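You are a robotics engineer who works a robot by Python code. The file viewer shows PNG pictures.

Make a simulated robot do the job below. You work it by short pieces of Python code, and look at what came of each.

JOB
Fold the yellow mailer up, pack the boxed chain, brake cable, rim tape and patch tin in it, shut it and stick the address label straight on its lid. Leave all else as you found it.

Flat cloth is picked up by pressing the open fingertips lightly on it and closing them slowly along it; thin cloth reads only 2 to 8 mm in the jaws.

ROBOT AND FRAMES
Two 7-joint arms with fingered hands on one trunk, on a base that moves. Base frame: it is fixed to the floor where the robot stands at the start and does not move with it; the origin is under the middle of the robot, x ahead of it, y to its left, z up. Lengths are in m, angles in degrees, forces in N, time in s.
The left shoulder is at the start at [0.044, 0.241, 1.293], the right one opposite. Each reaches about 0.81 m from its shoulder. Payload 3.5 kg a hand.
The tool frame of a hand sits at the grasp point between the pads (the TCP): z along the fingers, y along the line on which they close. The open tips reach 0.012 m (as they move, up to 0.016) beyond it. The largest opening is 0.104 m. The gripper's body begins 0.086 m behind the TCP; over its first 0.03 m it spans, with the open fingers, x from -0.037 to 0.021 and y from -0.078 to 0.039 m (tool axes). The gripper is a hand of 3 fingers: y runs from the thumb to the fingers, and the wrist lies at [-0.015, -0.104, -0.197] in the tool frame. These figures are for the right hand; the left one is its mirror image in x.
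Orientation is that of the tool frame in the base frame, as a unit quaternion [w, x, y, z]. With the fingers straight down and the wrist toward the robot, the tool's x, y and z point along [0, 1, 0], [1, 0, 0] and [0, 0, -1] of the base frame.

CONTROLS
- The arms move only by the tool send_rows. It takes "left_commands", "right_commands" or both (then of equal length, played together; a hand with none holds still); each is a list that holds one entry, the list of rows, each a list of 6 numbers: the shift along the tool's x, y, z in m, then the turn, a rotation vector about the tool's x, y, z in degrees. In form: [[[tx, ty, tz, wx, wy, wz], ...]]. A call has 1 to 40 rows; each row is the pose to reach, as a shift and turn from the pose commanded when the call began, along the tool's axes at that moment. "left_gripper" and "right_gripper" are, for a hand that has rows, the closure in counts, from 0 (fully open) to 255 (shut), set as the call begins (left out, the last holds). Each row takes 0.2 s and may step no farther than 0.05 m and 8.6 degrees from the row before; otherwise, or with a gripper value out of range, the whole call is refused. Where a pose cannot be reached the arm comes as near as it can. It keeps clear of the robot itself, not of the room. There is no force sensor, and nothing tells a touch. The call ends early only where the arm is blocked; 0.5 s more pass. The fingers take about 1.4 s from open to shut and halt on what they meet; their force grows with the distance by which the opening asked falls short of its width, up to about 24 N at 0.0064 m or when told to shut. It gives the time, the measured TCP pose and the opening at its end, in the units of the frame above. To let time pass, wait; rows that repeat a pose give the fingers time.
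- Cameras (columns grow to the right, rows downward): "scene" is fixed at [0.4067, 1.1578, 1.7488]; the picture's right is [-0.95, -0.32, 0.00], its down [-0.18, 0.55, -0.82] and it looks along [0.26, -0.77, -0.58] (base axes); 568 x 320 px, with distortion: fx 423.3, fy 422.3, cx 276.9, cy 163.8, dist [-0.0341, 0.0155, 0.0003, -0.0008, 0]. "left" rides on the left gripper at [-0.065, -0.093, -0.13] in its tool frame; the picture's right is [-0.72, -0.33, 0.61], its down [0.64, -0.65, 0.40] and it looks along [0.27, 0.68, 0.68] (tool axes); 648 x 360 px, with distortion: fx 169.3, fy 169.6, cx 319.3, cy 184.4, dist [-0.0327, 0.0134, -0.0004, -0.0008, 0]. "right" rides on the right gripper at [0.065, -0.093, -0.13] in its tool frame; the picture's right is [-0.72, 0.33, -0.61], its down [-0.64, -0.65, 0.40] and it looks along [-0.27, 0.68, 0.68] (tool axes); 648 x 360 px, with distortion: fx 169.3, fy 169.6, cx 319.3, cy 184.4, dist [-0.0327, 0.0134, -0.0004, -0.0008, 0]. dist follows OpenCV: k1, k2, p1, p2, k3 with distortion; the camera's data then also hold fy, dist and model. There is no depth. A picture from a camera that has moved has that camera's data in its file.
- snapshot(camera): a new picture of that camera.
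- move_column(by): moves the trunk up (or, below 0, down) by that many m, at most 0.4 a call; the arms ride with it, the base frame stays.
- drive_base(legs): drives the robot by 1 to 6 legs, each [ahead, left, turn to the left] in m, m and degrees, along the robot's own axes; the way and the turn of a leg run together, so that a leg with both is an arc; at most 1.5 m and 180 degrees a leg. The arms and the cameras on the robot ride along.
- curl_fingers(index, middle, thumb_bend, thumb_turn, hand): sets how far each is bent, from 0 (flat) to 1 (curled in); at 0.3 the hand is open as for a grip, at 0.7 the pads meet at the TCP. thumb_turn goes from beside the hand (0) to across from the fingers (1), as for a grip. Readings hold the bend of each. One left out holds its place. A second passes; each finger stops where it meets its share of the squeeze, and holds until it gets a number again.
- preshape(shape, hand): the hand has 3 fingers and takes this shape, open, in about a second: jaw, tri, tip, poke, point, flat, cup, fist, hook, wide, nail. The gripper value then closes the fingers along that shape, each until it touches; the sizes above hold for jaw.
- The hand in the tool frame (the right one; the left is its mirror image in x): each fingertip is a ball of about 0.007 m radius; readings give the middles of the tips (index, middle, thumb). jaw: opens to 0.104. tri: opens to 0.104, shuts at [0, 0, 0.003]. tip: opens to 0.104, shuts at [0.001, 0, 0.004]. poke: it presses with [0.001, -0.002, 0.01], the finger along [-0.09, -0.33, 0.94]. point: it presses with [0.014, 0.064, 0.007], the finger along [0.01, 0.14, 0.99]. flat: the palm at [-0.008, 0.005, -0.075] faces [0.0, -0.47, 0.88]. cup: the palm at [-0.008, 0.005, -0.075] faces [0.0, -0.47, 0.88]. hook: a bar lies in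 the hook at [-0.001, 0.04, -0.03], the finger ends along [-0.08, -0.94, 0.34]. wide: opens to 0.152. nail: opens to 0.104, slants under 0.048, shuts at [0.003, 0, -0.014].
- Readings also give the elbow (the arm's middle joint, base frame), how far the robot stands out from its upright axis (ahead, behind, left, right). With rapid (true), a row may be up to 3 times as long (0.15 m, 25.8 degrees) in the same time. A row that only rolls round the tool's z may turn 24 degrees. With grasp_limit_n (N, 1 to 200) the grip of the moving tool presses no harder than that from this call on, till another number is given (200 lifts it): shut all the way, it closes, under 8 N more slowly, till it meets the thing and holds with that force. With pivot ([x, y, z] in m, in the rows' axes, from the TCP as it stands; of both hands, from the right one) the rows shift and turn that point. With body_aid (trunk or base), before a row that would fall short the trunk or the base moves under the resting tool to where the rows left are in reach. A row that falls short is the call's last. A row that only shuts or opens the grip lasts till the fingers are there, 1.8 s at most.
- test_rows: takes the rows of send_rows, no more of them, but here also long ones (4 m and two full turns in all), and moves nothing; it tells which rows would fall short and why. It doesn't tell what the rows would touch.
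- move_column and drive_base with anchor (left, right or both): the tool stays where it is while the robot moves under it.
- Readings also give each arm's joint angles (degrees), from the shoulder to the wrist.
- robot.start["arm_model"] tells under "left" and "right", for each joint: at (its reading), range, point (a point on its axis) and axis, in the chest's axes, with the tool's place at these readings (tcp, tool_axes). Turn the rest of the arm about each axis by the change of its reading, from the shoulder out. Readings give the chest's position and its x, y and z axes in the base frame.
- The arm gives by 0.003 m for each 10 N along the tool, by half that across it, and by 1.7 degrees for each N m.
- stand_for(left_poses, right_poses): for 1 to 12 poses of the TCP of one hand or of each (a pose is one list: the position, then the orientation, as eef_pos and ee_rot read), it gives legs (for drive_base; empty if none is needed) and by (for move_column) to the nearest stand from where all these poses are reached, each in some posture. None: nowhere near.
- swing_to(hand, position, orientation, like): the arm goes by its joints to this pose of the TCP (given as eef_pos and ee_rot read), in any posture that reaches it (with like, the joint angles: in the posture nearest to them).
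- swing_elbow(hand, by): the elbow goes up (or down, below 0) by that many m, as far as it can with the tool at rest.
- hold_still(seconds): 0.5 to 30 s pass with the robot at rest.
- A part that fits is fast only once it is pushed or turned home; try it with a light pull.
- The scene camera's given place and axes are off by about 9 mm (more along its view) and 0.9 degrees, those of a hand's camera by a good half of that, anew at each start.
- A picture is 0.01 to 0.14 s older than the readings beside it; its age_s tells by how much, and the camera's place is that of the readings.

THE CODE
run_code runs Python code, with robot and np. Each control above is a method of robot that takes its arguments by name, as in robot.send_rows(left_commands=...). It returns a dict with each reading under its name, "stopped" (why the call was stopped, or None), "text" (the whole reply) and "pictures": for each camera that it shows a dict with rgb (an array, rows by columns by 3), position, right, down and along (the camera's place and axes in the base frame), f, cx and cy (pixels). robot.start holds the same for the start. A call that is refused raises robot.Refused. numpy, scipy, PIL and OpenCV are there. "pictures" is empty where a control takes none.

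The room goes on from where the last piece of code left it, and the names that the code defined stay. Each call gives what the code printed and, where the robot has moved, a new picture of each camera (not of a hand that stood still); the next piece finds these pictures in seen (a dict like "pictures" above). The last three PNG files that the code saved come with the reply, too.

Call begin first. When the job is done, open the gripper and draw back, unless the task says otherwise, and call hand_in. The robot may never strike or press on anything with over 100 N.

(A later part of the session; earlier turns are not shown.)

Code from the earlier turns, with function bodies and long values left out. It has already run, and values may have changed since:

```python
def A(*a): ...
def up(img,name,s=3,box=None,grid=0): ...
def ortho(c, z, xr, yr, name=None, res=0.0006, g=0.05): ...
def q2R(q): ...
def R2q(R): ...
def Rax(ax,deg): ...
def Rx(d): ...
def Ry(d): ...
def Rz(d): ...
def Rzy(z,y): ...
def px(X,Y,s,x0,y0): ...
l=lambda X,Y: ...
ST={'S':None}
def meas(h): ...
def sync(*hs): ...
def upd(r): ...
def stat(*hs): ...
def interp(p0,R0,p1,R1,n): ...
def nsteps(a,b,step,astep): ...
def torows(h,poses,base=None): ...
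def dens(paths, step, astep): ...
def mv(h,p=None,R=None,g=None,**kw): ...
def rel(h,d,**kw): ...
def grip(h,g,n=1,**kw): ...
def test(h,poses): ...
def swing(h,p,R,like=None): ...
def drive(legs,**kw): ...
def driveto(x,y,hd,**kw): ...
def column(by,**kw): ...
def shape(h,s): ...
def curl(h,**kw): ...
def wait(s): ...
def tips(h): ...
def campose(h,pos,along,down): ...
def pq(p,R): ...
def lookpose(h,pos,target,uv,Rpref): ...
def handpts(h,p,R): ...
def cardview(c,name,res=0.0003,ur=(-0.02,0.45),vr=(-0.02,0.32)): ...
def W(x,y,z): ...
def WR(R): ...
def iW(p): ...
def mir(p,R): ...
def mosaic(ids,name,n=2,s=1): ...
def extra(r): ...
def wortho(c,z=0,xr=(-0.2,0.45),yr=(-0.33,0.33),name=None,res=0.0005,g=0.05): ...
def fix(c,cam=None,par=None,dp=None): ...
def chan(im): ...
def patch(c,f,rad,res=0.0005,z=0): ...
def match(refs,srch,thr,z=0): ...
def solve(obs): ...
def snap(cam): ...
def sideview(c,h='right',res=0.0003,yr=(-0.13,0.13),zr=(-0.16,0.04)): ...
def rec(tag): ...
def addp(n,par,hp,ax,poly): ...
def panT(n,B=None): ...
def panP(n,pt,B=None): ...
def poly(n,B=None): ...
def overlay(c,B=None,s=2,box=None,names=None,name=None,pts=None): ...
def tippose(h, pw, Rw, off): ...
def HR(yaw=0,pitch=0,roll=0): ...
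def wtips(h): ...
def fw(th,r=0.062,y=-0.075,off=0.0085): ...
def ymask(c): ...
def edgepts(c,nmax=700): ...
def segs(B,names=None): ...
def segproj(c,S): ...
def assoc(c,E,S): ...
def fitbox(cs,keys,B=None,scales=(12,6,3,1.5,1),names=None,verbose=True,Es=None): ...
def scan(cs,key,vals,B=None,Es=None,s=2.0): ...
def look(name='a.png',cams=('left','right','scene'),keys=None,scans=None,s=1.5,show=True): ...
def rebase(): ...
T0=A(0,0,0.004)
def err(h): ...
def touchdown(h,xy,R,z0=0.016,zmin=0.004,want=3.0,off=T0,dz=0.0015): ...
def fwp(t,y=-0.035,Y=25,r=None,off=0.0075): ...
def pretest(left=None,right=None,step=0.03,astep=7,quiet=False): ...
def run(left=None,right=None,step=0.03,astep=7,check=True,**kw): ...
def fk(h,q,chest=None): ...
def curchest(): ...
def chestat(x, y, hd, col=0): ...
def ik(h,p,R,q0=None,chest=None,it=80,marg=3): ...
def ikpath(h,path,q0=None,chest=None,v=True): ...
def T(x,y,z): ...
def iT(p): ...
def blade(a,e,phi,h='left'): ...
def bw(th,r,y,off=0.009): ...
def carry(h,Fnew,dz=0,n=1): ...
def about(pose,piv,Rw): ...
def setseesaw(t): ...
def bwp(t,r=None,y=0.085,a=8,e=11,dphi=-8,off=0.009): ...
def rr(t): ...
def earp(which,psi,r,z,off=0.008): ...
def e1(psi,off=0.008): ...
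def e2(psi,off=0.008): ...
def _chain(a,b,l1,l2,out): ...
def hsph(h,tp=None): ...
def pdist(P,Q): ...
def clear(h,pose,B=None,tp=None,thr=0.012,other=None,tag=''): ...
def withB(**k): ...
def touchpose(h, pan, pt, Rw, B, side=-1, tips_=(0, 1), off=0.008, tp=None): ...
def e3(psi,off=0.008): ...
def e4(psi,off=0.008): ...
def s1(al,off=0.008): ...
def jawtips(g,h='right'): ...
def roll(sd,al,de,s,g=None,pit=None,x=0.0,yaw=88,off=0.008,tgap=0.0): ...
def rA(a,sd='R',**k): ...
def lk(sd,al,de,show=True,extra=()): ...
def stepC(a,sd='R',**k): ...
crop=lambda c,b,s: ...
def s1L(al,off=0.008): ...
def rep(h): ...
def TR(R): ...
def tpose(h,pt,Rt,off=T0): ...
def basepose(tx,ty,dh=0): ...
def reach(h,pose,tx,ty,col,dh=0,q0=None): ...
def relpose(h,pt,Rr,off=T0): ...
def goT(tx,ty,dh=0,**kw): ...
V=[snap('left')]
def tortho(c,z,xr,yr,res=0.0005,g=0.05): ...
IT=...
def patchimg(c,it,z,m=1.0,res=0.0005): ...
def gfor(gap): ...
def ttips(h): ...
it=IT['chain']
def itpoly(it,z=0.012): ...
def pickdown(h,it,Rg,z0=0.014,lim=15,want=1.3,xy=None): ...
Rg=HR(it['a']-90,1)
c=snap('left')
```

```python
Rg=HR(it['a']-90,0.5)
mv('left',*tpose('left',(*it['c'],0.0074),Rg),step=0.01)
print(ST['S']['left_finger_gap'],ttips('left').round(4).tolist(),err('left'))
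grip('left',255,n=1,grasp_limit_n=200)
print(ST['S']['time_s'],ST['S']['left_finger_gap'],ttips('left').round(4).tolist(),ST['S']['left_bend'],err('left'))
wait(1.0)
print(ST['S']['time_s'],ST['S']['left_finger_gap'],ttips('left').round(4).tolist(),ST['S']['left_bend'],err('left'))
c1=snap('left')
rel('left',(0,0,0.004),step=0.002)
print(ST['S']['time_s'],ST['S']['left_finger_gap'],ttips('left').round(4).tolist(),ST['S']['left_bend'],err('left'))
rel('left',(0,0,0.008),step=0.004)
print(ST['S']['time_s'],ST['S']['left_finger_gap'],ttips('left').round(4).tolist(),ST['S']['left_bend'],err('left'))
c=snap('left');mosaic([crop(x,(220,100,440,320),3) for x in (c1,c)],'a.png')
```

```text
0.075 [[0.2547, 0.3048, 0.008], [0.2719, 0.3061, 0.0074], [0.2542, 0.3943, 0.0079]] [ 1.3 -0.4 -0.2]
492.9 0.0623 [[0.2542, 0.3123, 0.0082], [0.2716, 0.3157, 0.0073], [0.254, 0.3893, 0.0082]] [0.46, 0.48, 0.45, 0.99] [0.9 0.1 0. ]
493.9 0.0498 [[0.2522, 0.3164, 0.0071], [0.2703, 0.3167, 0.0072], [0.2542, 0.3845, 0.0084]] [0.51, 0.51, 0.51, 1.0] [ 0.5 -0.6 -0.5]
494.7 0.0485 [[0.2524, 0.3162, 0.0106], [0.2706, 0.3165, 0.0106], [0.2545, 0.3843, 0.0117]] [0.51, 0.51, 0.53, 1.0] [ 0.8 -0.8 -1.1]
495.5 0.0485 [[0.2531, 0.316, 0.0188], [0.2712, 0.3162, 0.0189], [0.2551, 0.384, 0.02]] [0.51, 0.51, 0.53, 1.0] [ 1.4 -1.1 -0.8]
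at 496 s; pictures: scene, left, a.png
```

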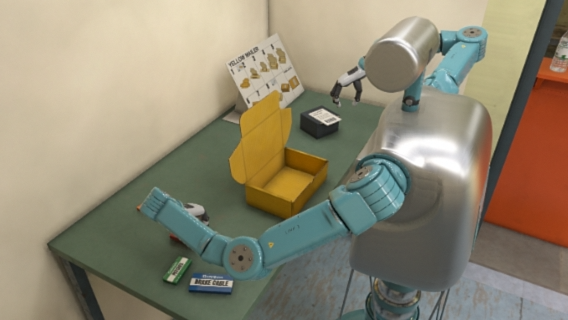

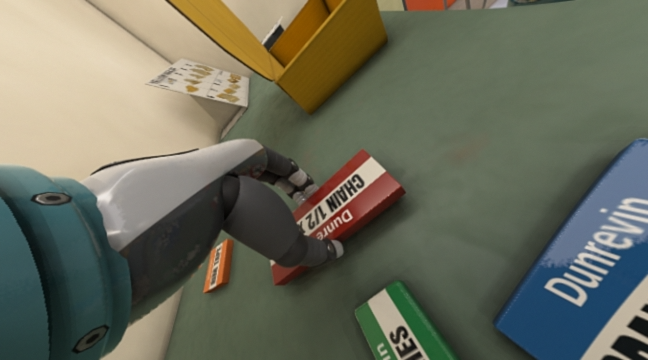

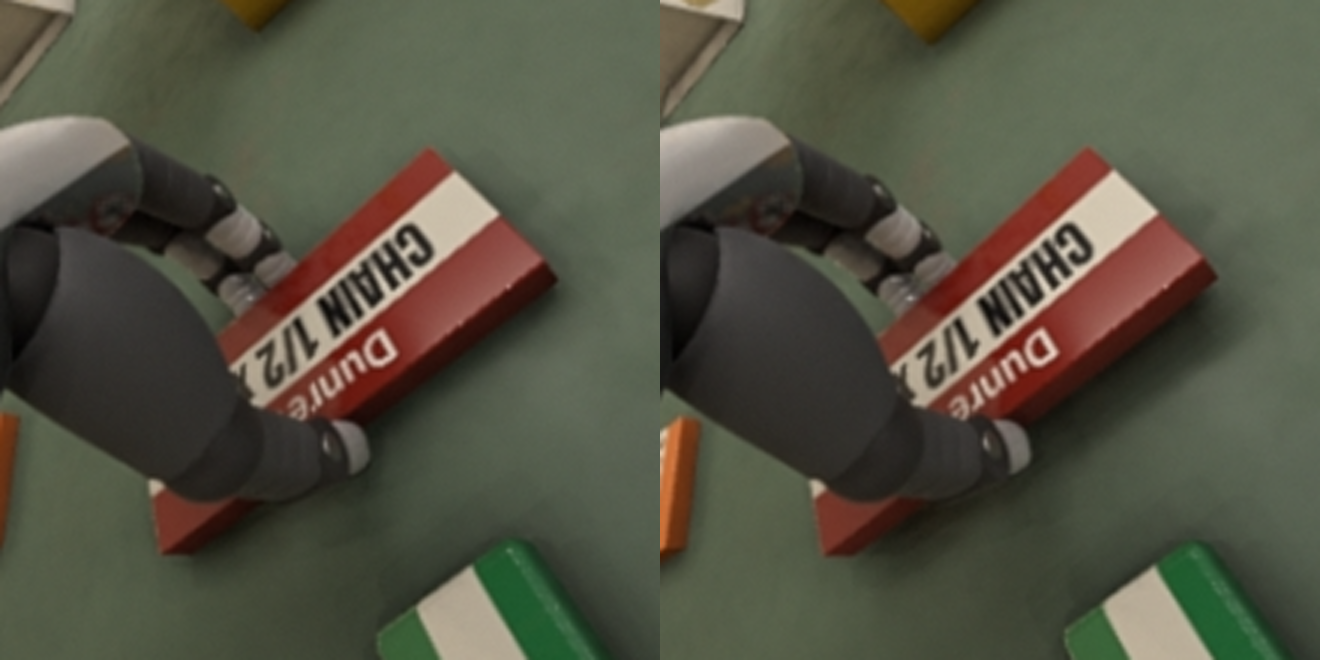

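```python
rel('left',(0,0,0.05),step=0.012)
run(left=[tpose('left',(0.19,0.37,0.12),HR(-50,0.5))],step=0.02,astep=5)
print(ST['S']['left_finger_gap'])
goT(-0.38,0.0)
print(ST['S']['left_finger_gap'],ttips('left').round(3).tolist())
Rb=HR(3,0.5)
PA=tippose('left',(-0.005,0,0.125),Rb,T0);PB=tippose('left',(0.003,0,0.011),Rb,T0)
clear('left',PA,thr=0.02);clear('left',PB,thr=0.02);clear('left',PB,thr=0.02,tp=jawtips(gfor(0.068),'left'))
print(pretest(left=[tippose('left',(-0.03,0.15,0.13),HR(-15,0.5),T0),PA,PB]))
cs=look('a.png',keys=['x','y','yaw'])
```

```text
0.0465
base [0.2162, 0.1691, -10.7]
base TF [-0.382 -0.002] -0.1
0.0465 [[0.114, 0.257, 0.121], [0.129, 0.268, 0.121], [0.076, 0.312, 0.121]]
 
 indT-floor 2, midT-floor 2, thT-floor 2, indT-table 4, ind2-floor 12, mid2-floor 12, th2-floor 14
 indT-floor 2, midT-floor 2, thT-floor 2, indT-table 4, ind2-floor 12, mid2-floor 13, mid2-back 13
True
{'x': 0.0003, 'y': -0.0009, 'yaw': 0.1} [0.41 0.53 0.53]
at 501 s; pictures: scene, right, left, a.png
```

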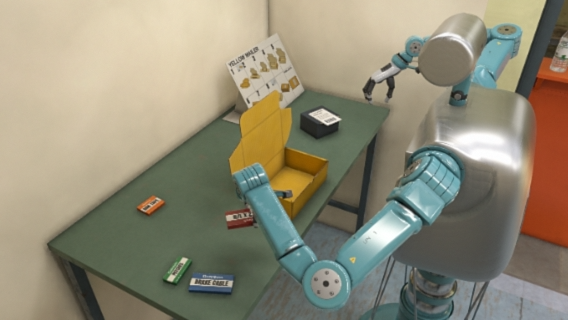

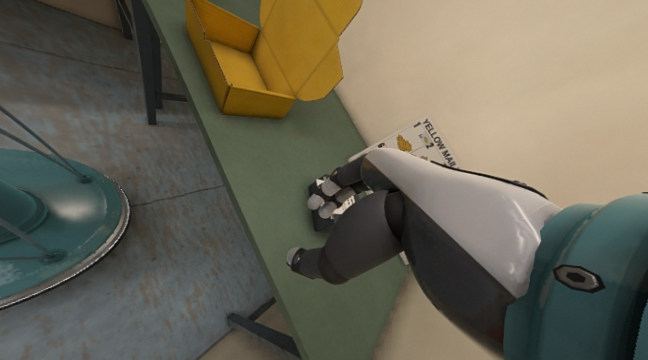

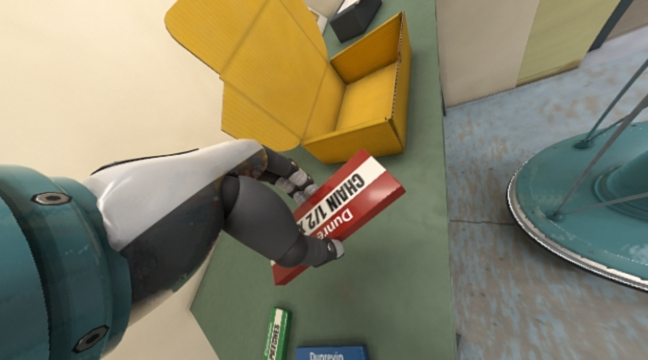

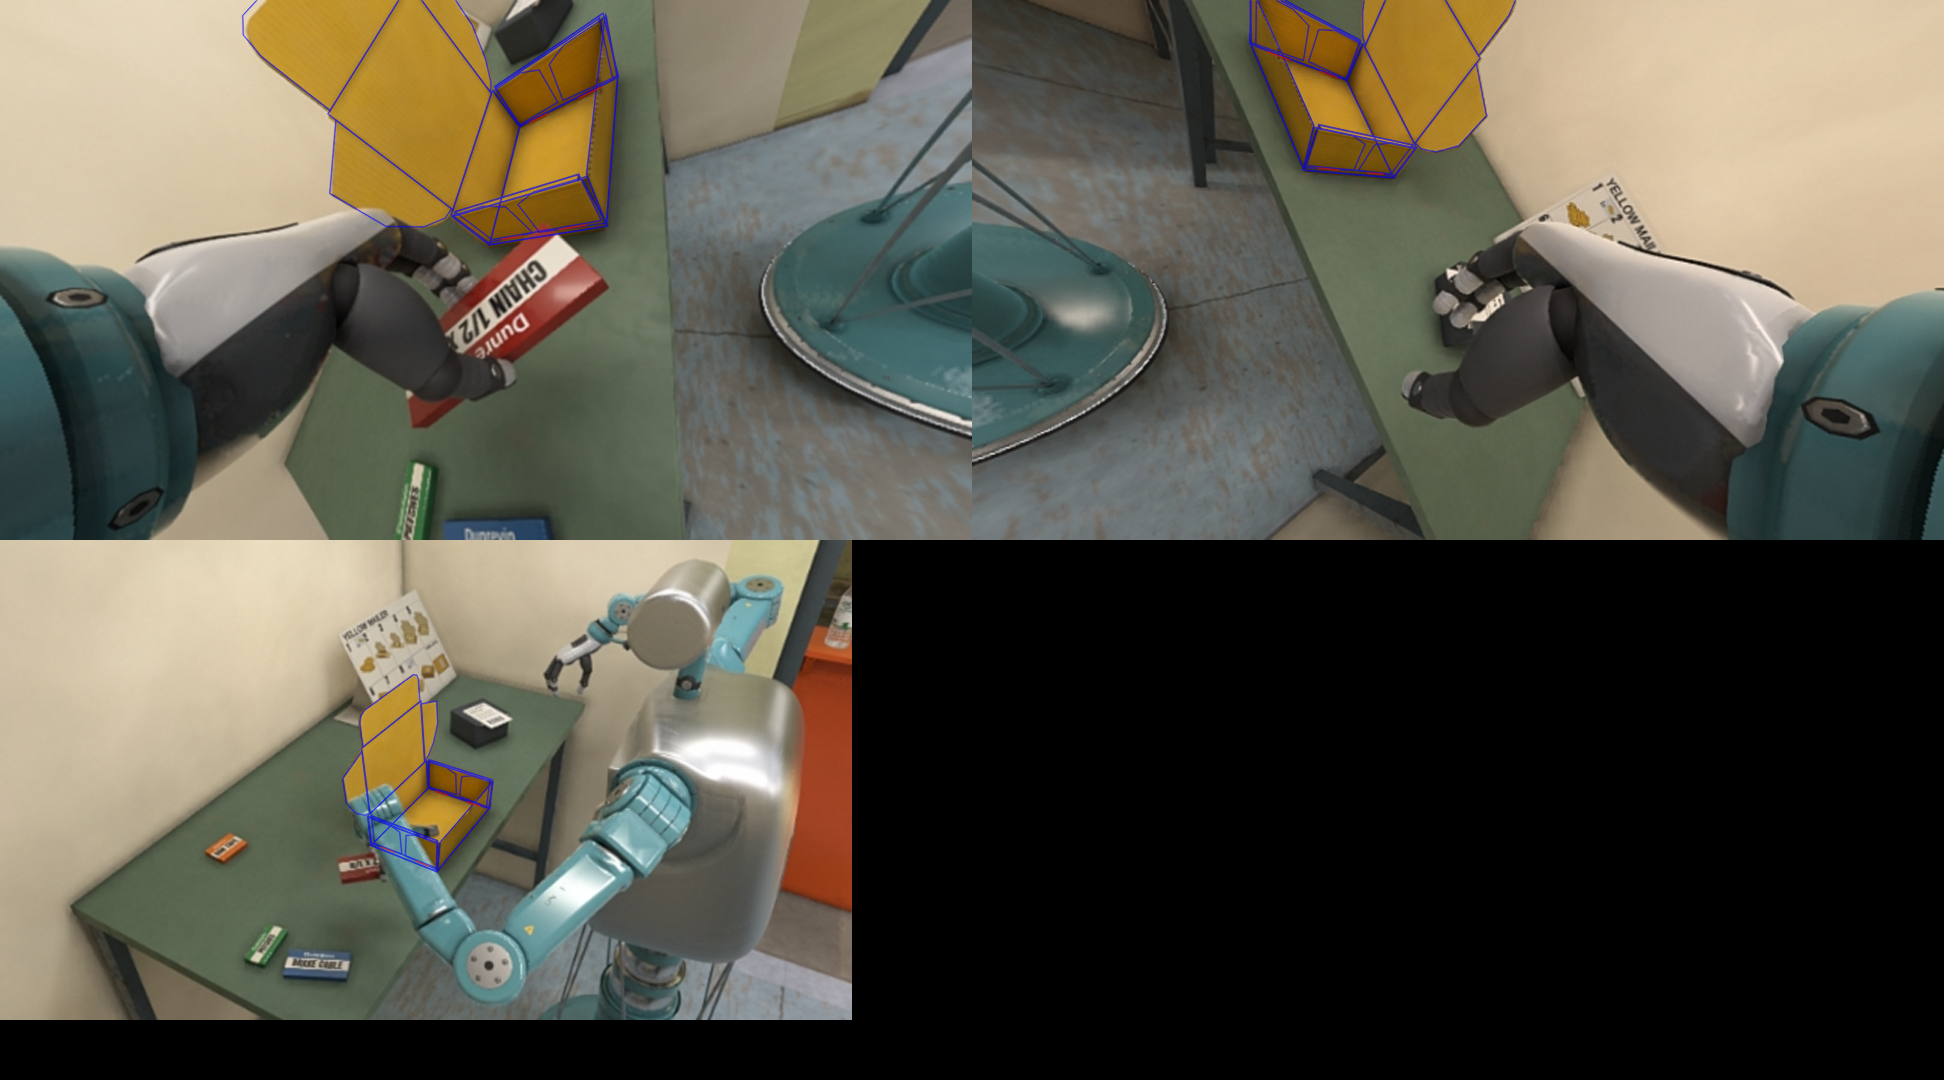

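```python
run(left=[tippose('left',(-0.03,0.15,0.13),HR(-15,0.5),T0),PA],step=0.02,astep=5)
print(ST['S']['left_finger_gap'])
run(left=[tippose('left',(0.008,0,0.02),Rb,T0)],step=0.015)
e0=err('left');print(e0,wtips('left').round(4).tolist())
run(left=[tippose('left',(0.008,0,0.0098),Rb,T0)],step=0.004)
print(err('left'),wtips('left').round(4).tolist())
c1=snap('left')
grip('left',gfor(0.07),n=4)
print(ST['S']['left_finger_gap'])
run(left=[tippose('left',(0.006,0,0.035),Rb,T0),tippose('left',(-0.005,0.0,0.125),Rb,T0)],step=0.02)
cs=look('a.png',keys=['x','y','yaw'])
```

```text
0.0467
[ 0.2 -0.6 -0.1] [[0.0405, -0.0058, 0.0202], [0.0406, 0.0124, 0.0203], [-0.0262, -0.003, 0.0209]]
[ 2.4 -0.7  1.5] [[0.0428, -0.0059, 0.0116], [0.0429, 0.0123, 0.0117], [-0.0239, -0.0031, 0.0123]]
0.0717
{'x': 0.0012, 'y': -0.0014, 'yaw': -0.2} [0.23 0.39 0.46]
at 511 s; pictures: scene, left, a.png
```

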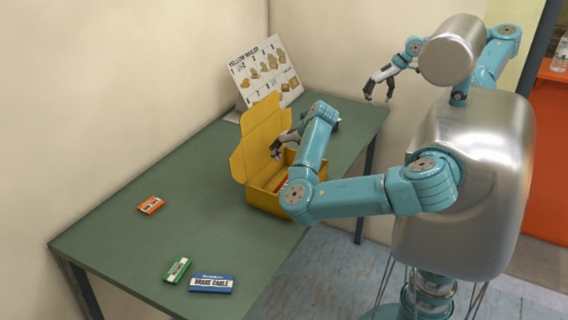

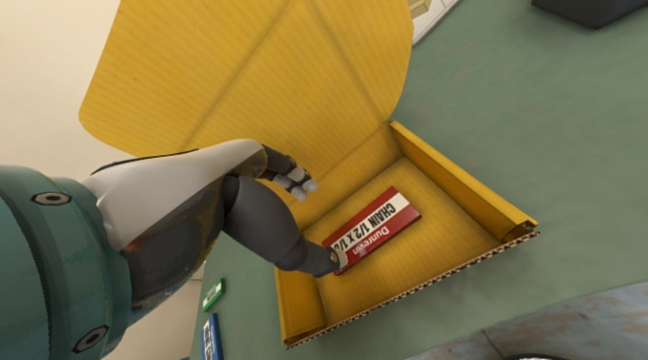

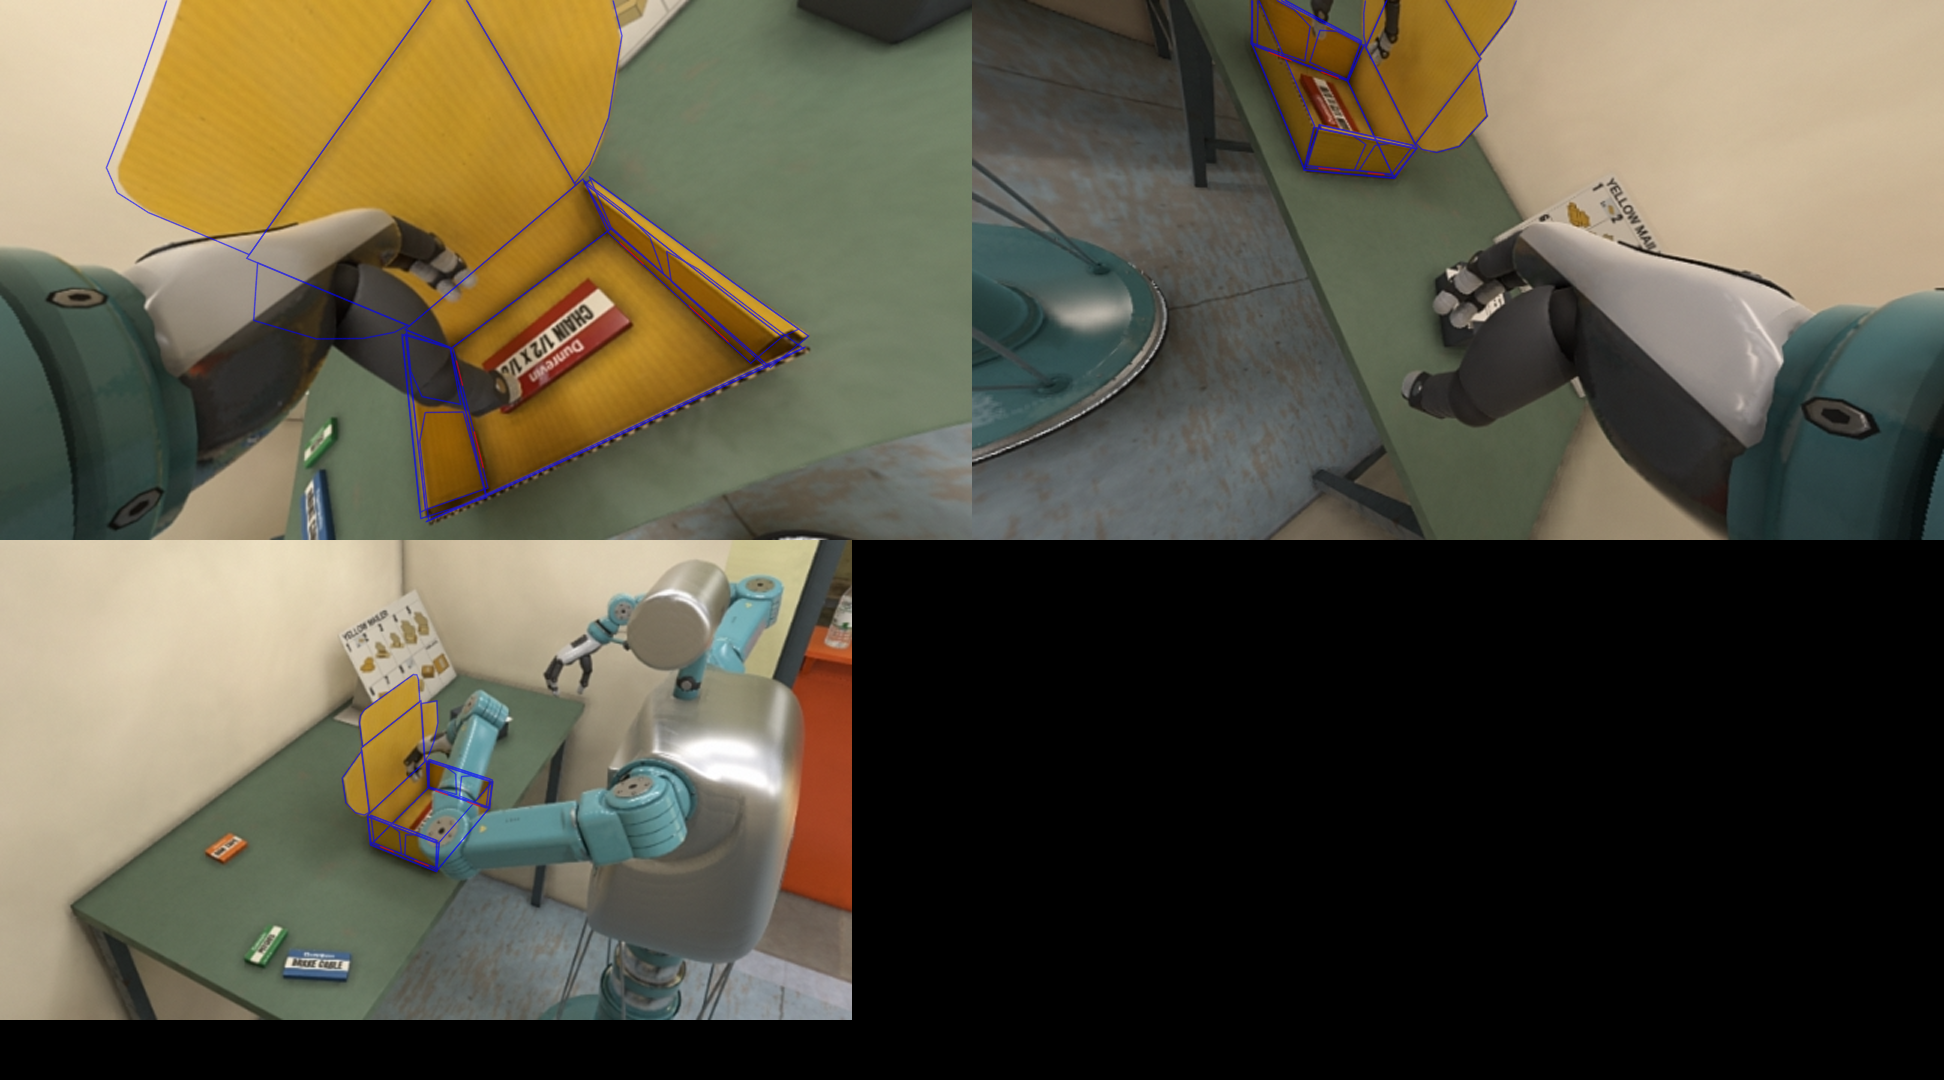

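```python
def pick(k,yaw,pitch=0.5,zc=0.0076,via=None,extra=0.016):
    it=IT[k];Rg=HR(yaw,pitch)
    run(left=(via or [])+[tpose('left',(*it['c'],0.06),Rg)],lg=gfor(it['w']+extra))
    c0=snap('left')
    mv('left',*tpose('left',(*it['c'],0.015),Rg),step=0.015)
    dz=ttips('left')[:,2].min()-0.015
    mv('left',*tpose('left',(*it['c'],zc-dz*0.5),Rg),step=0.005)
    print(ST['S']['left_finger_gap'],ttips('left').round(4).tolist(),err('left'))
    grip('left',255,n=1,grasp_limit_n=200);wait(1.3)
    print(ST['S']['left_finger_gap'],ttips('left').round(4).tolist(),err('left'))
    c1=snap('left')
    rel('left',(0,0,0.004),step=0.002);rel('left',(0,0,0.02),step=0.005)
    print(ST['S']['left_finger_gap'],ttips('left').round(4).tolist(),err('left'))
    c=snap('left')
    mosaic([overlay(c0,s=3,names=[],pts=itpoly(it),box=(220,100,440,320))]+[crop(x,(220,100,440,320),3) for x in (c1,c)],'a.png',n=3)
run(left=[tippose('left',(-0.03,0.17,0.13),HR(-15,0.5),T0)])
goT(-0.34,0.08)
pick('brake',IT['brake']['a']-90,via=[tpose('left',(0.14,0.40,0.10),HR(-45,0))])
```

```text
base [0.2736, 0.2441, -10.6]
base TF [-0.339  0.082] 0.0
0.0682 [[0.1402, 0.415, 0.009], [0.1548, 0.4225, 0.0091], [0.1105, 0.4959, 0.0104]] [ 0.3 -1.3  1.6]
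0.0459 [[0.135, 0.4255, 0.0093], [0.1516, 0.4318, 0.0087], [0.1142, 0.4864, 0.0091]] [ 0.2 -1.4  1.8]
0.0458 [[0.135, 0.4264, 0.0328], [0.1516, 0.4327, 0.0322], [0.1142, 0.4873, 0.0324]] [ 0.1 -0.5  1.2]
at 523 s; pictures: scene, right, left, a.png
```

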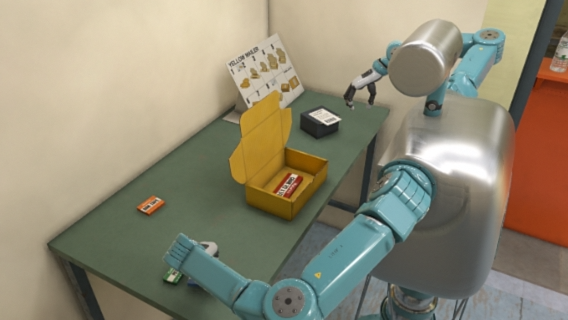

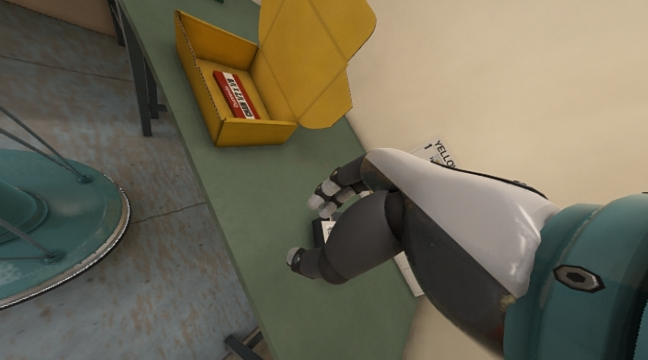

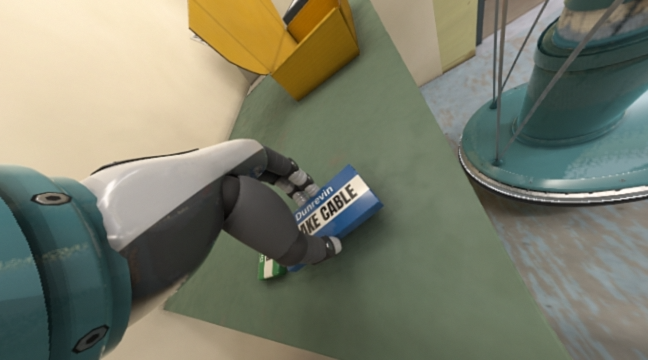

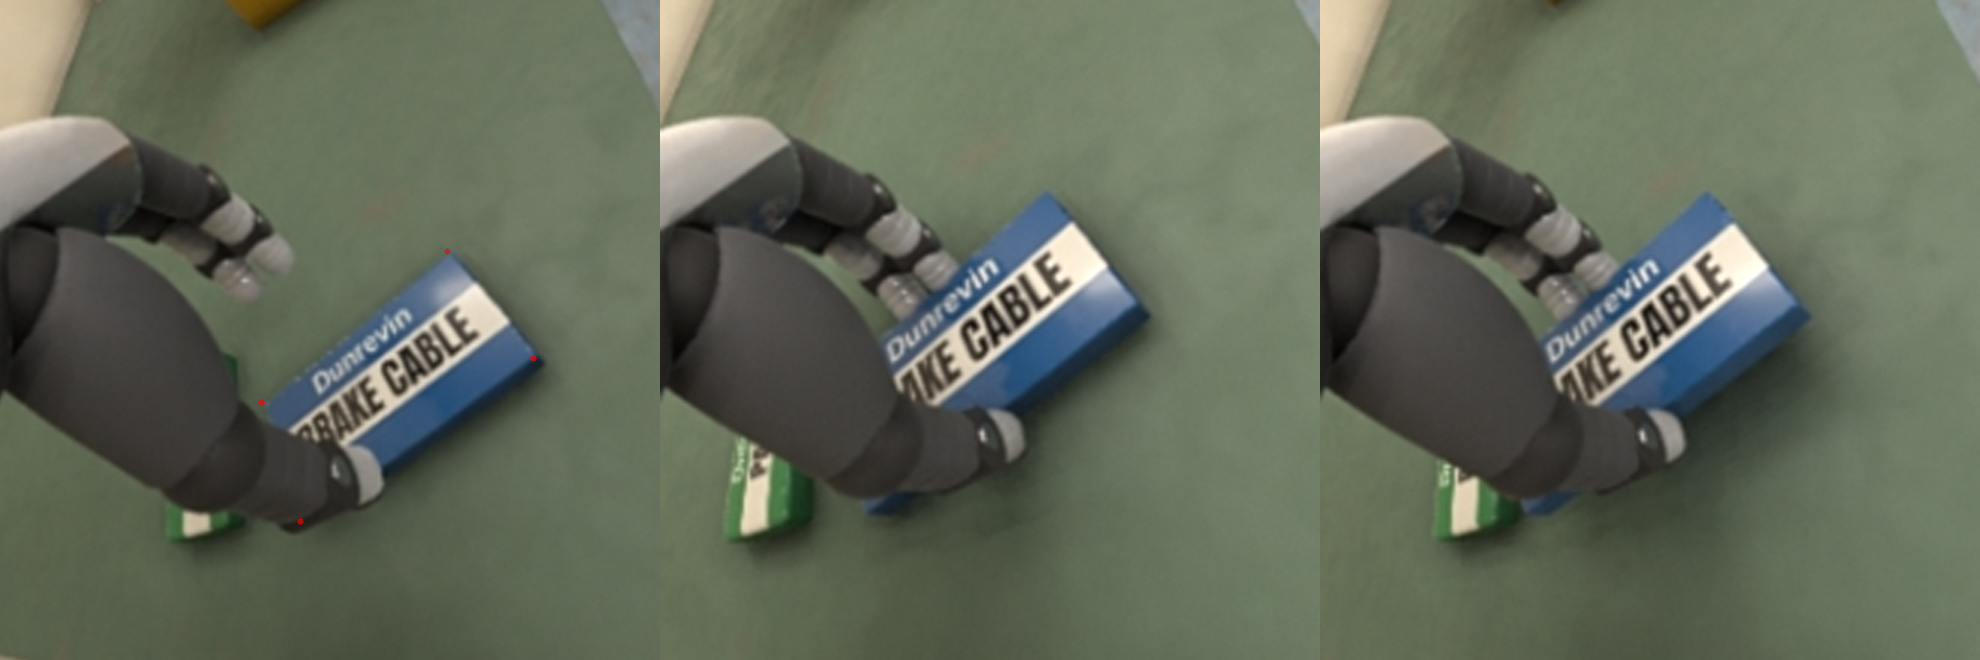

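```python
def place(k,xy,ztip,yaw=3,pitch=0.5,extra=0.012):
    Rb=HR(yaw,pitch);x,y=xy
    PA=tippose('left',(-0.005,y,0.125),Rb,T0)
    run(left=[tippose('left',(-0.03,0.15,0.13),HR(-15,pitch),T0),PA],step=0.025,astep=6)
    print(ST['S']['left_finger_gap'])
    run(left=[tippose('left',(x,y,ztip+0.01),Rb,T0)],step=0.015)
    print(err('left'),wtips('left').round(4).tolist())
    run(left=[tippose('left',(x,y,ztip),Rb,T0)],step=0.004)
    print(err('left'),wtips('left').round(4).tolist())
    grip('left',gfor(IT[k]['w']+extra),n=4)
    print(ST['S']['left_finger_gap'])
    run(left=[tippose('left',(x-0.002,y,ztip+0.025),Rb,T0),PA],step=0.02)
    return look('a.png',keys=['x','y','yaw'])
run(left=[tpose('left',(0.15,0.44,0.08),HR(-65,0.5)),tpose('left',(0.16,0.38,0.12),HR(-40,0.5))],step=0.02,astep=6)
goT(-0.40,-0.02)
cs=place('brake',(0.009,-0.038),0.0232)
```

```text
base [0.2006, 0.1518, -10.5]
base TF [-0.394 -0.022] 0.1
0.045
[-0.5  0.2 -1.3] [[0.0403, -0.0432, 0.0321], [0.0405, -0.026, 0.0322], [-0.0245, -0.0392, 0.0323]]
[0.6 0.8 1.2] [[0.0411, -0.0414, 0.0243], [0.0411, -0.024, 0.0251], [-0.0213, -0.0396, 0.0247]]
0.0674
{'x': 0.0002, 'y': 0.0002, 'yaw': 0.0} [0.23 0.39 0.51]
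at 537 s; pictures: scene, right, left, a.png
```

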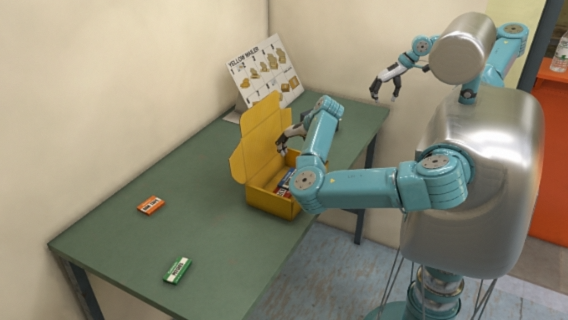

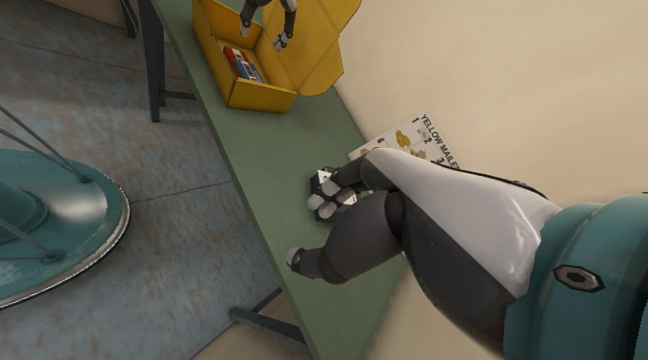

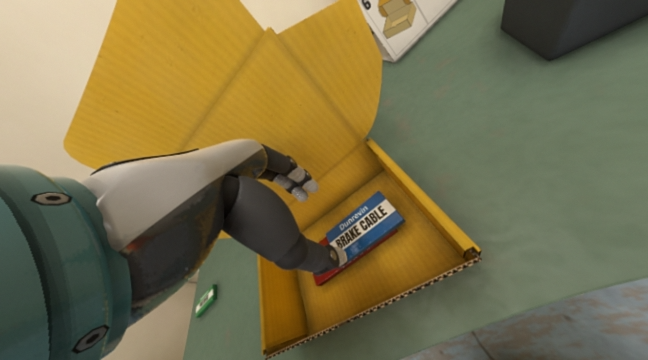

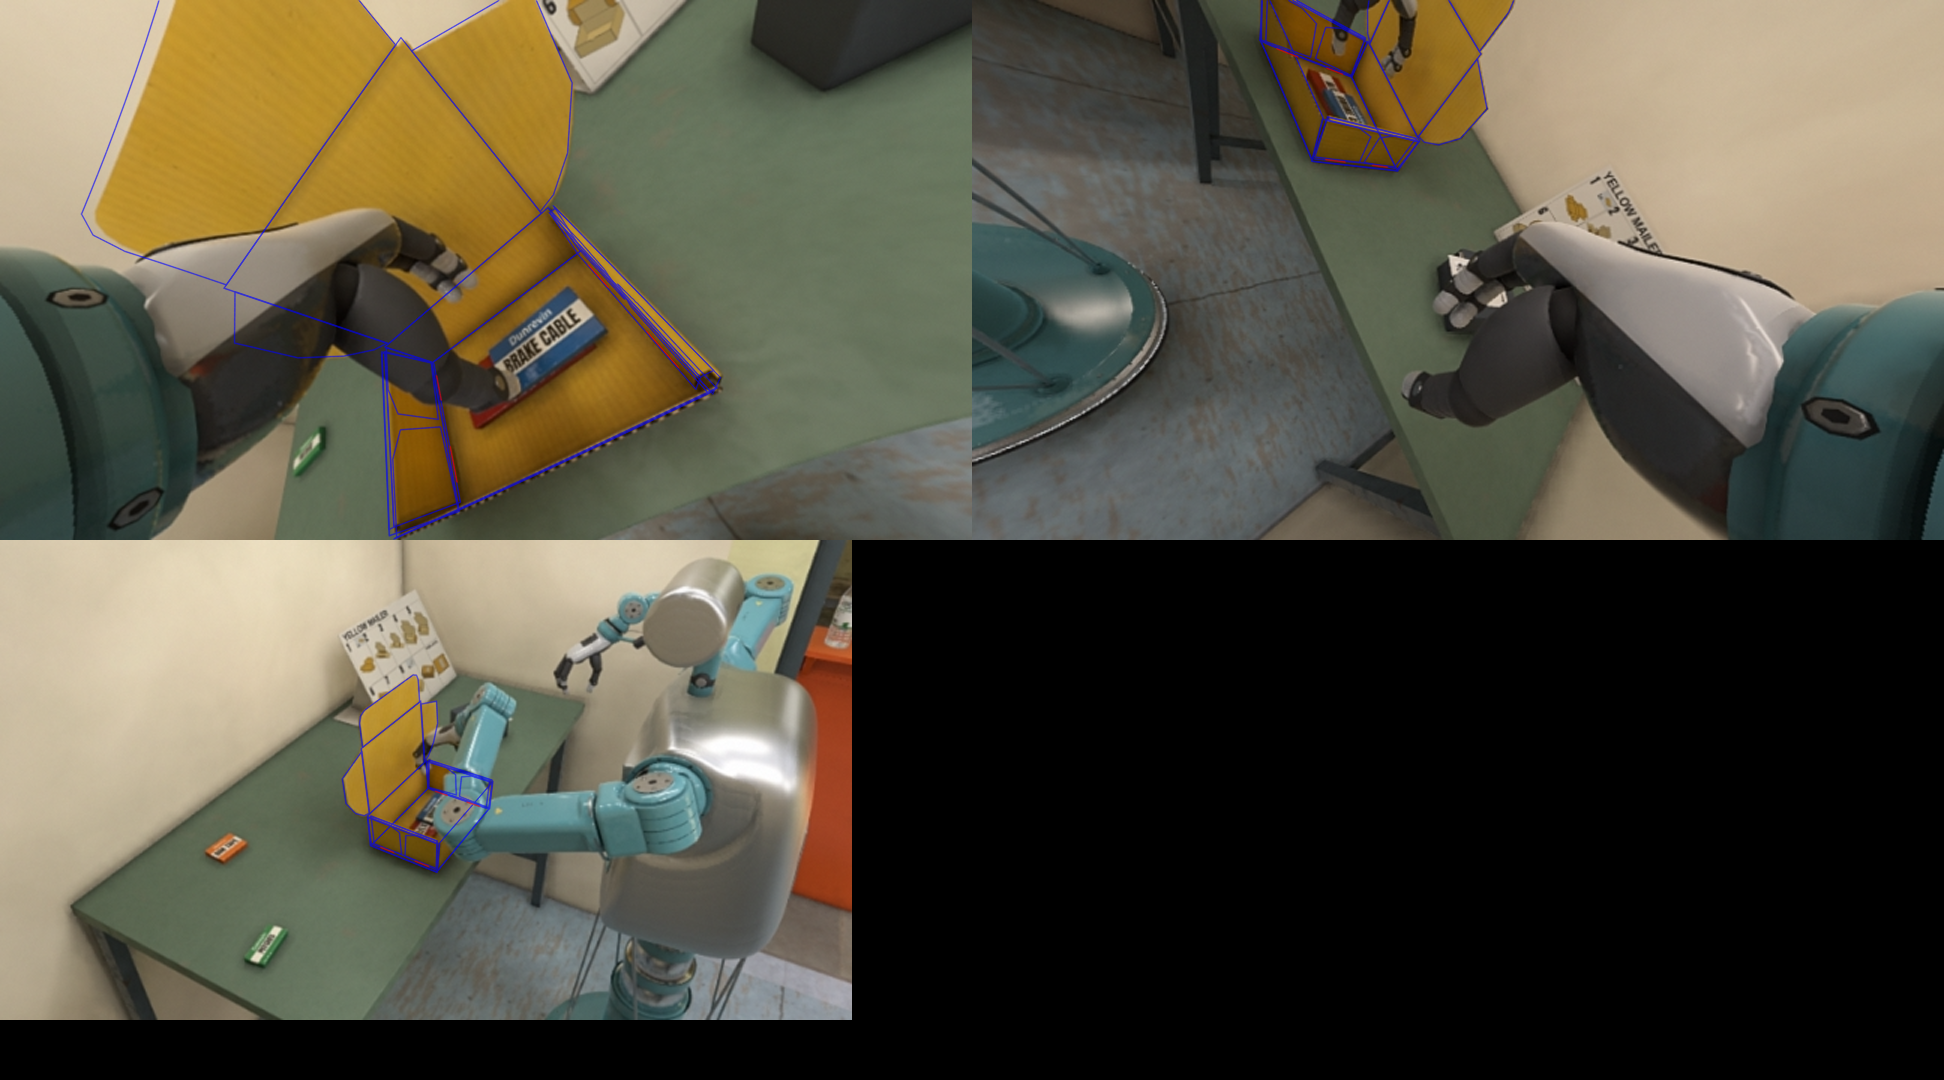

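```python
run(left=[tippose('left',(-0.03,0.17,0.14),HR(-15,0.5),T0),tpose('left',(0.14,0.30,0.15),HR(-5,0))])
column(-0.05,anchor='both')
goT(-0.26,0.09)
stat()
it=IT['rim'];Rg=HR(it['a']-90,1)
print(pretest(left=[tpose('left',(*it['c'],0.06),Rg),tpose('left',(*it['c'],0.006),Rg)]))
run(left=[tpose('left',(0.44,0.37,0.06),Rg)],lg=gfor(0.072))
c=snap('left');V.append(c)
mosaic([patchimg(c,it,0.012,1.8,0.0002),overlay(c,s=3,names=[],pts=itpoly(it),box=(250,80,450,260))],'a.png')
```

```text
chest [0.2576, 0.1415, 1.1571] [0.9689, -0.1797, -0.1701] [-0.248, 0.506]
base [0.3489, 0.2391, -10.5]
base TF [-0.264  0.091] 0.1
left p [0.9377 0.458  1.0038] err mm [0. 0. 0.] ang 0.0 gap 0.0674 jaw j [73.3, 63.8, -47.6, 111.9, 63.6, -81.2, 35.5] elb [0.6643, 0.6958, 1.104]
right p [ 0.63   -0.221   1.0452] err mm [0. 0. 0.] ang 0.0 gap 0.0421 jaw j [58.4, 117.6, -43.3, 126.4, 120.8, -50.9, -18.9] elb [0.2551, -0.2681, 1.2522]
True
at 546 s; pictures: scene, right, left, a.png
```

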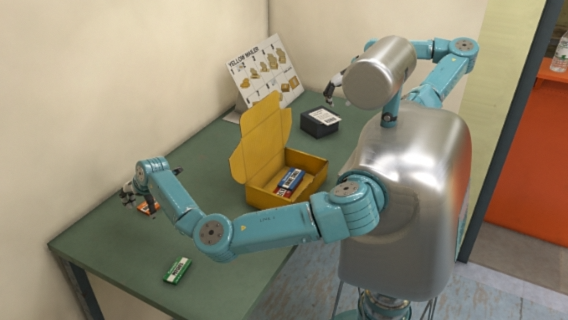

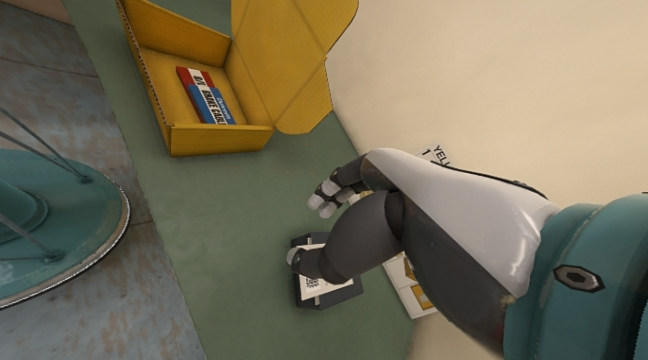

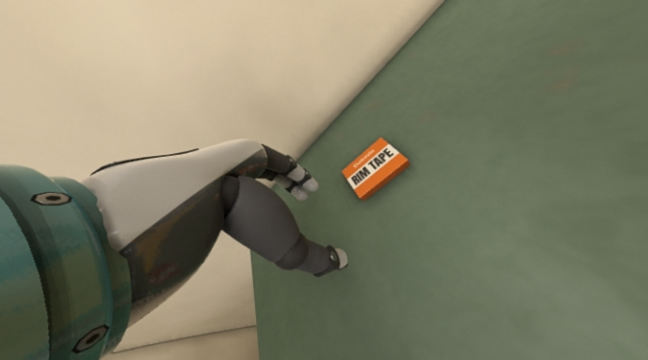

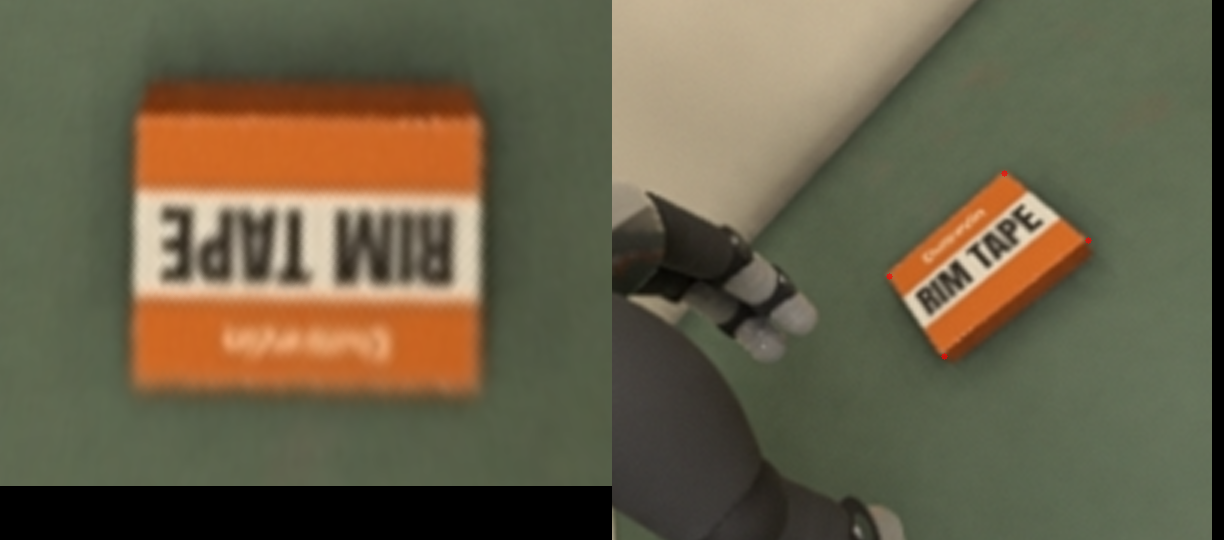

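```python
IT['rim'].update(c=A(0.4805,0.299),w=0.055)
pick('rim',IT['rim']['a']-90)
```

```text
0.0703 [[0.5213, 0.2904, 0.0093], [0.5218, 0.3077, 0.0082], [0.4351, 0.302, 0.0082]] [-2.1  0.2  0.9]
0.0455 [[0.5108, 0.2915, 0.0085], [0.5115, 0.3074, 0.0086], [0.4485, 0.3009, 0.0085]] [-0.2 -0.2  0.5]
0.045 [[0.5101, 0.2915, 0.0319], [0.5131, 0.3085, 0.032], [0.4478, 0.3009, 0.0319]] [-1.  -0.1 -0.1]
at 554 s; pictures: scene, left, a.png
```

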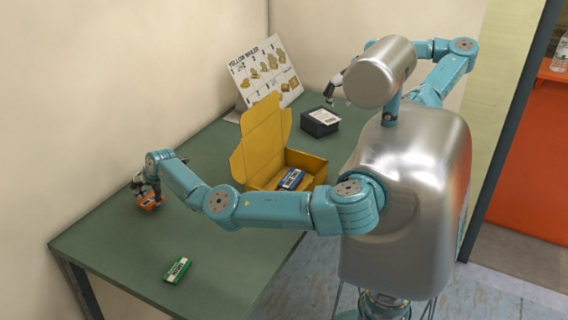

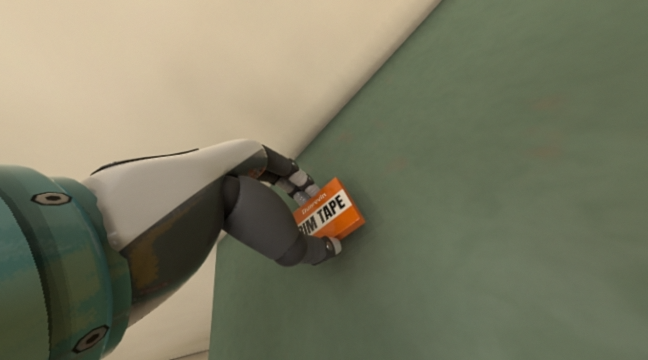

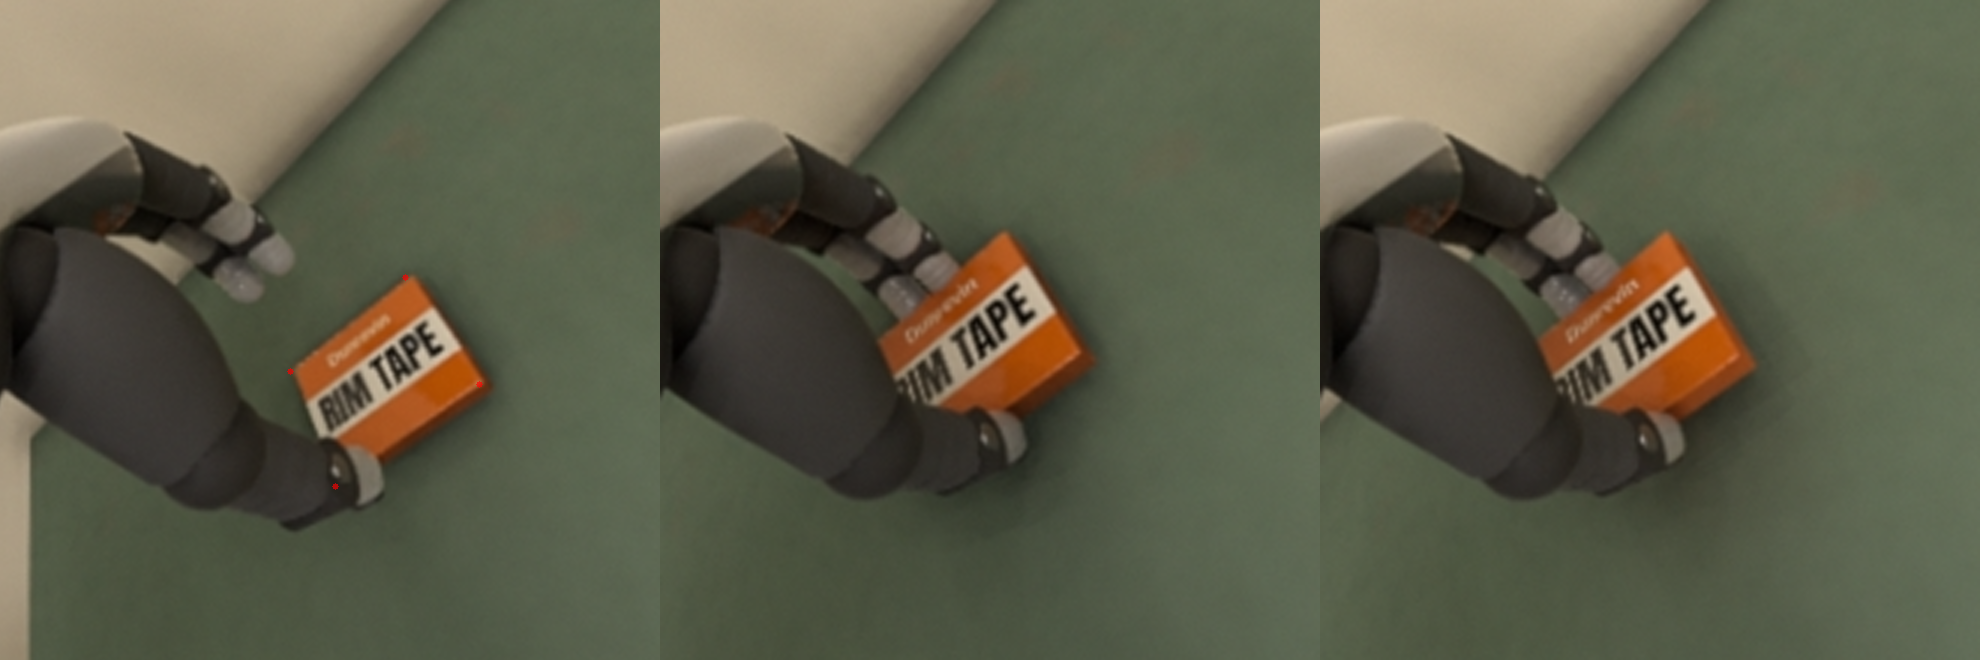

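```python
cr=snap('right')
run(left=[tpose('left',(0.46,0.32,0.08),HR(-3,0.5)),tpose('left',(0.24,0.40,0.12),HR(-10,0.5))],step=0.025)
goT(-0.39,0.02)
column(0.05,anchor='both')
print(ST['S']['left_finger_gap'],ttips('left').round(3).tolist())
mosaic([wortho(cr,z,(-0.09,0.09),(-0.13,0.13),res=0.0003,g=0.02) for z in (0.015,0.027)],'a.png')
```

```text
base [0.2107, 0.1917, -10.6]
base TF [-0.391  0.019] 0.0
chest [0.2569, 0.1866, 1.2068] [0.9752, -0.1819, -0.1264] [-0.301, 0.453]
0.0442 [[0.141, 0.317, 0.12], [0.145, 0.334, 0.12], [0.081, 0.334, 0.12]]
at 560 s; pictures: scene, right, left, a.png
```

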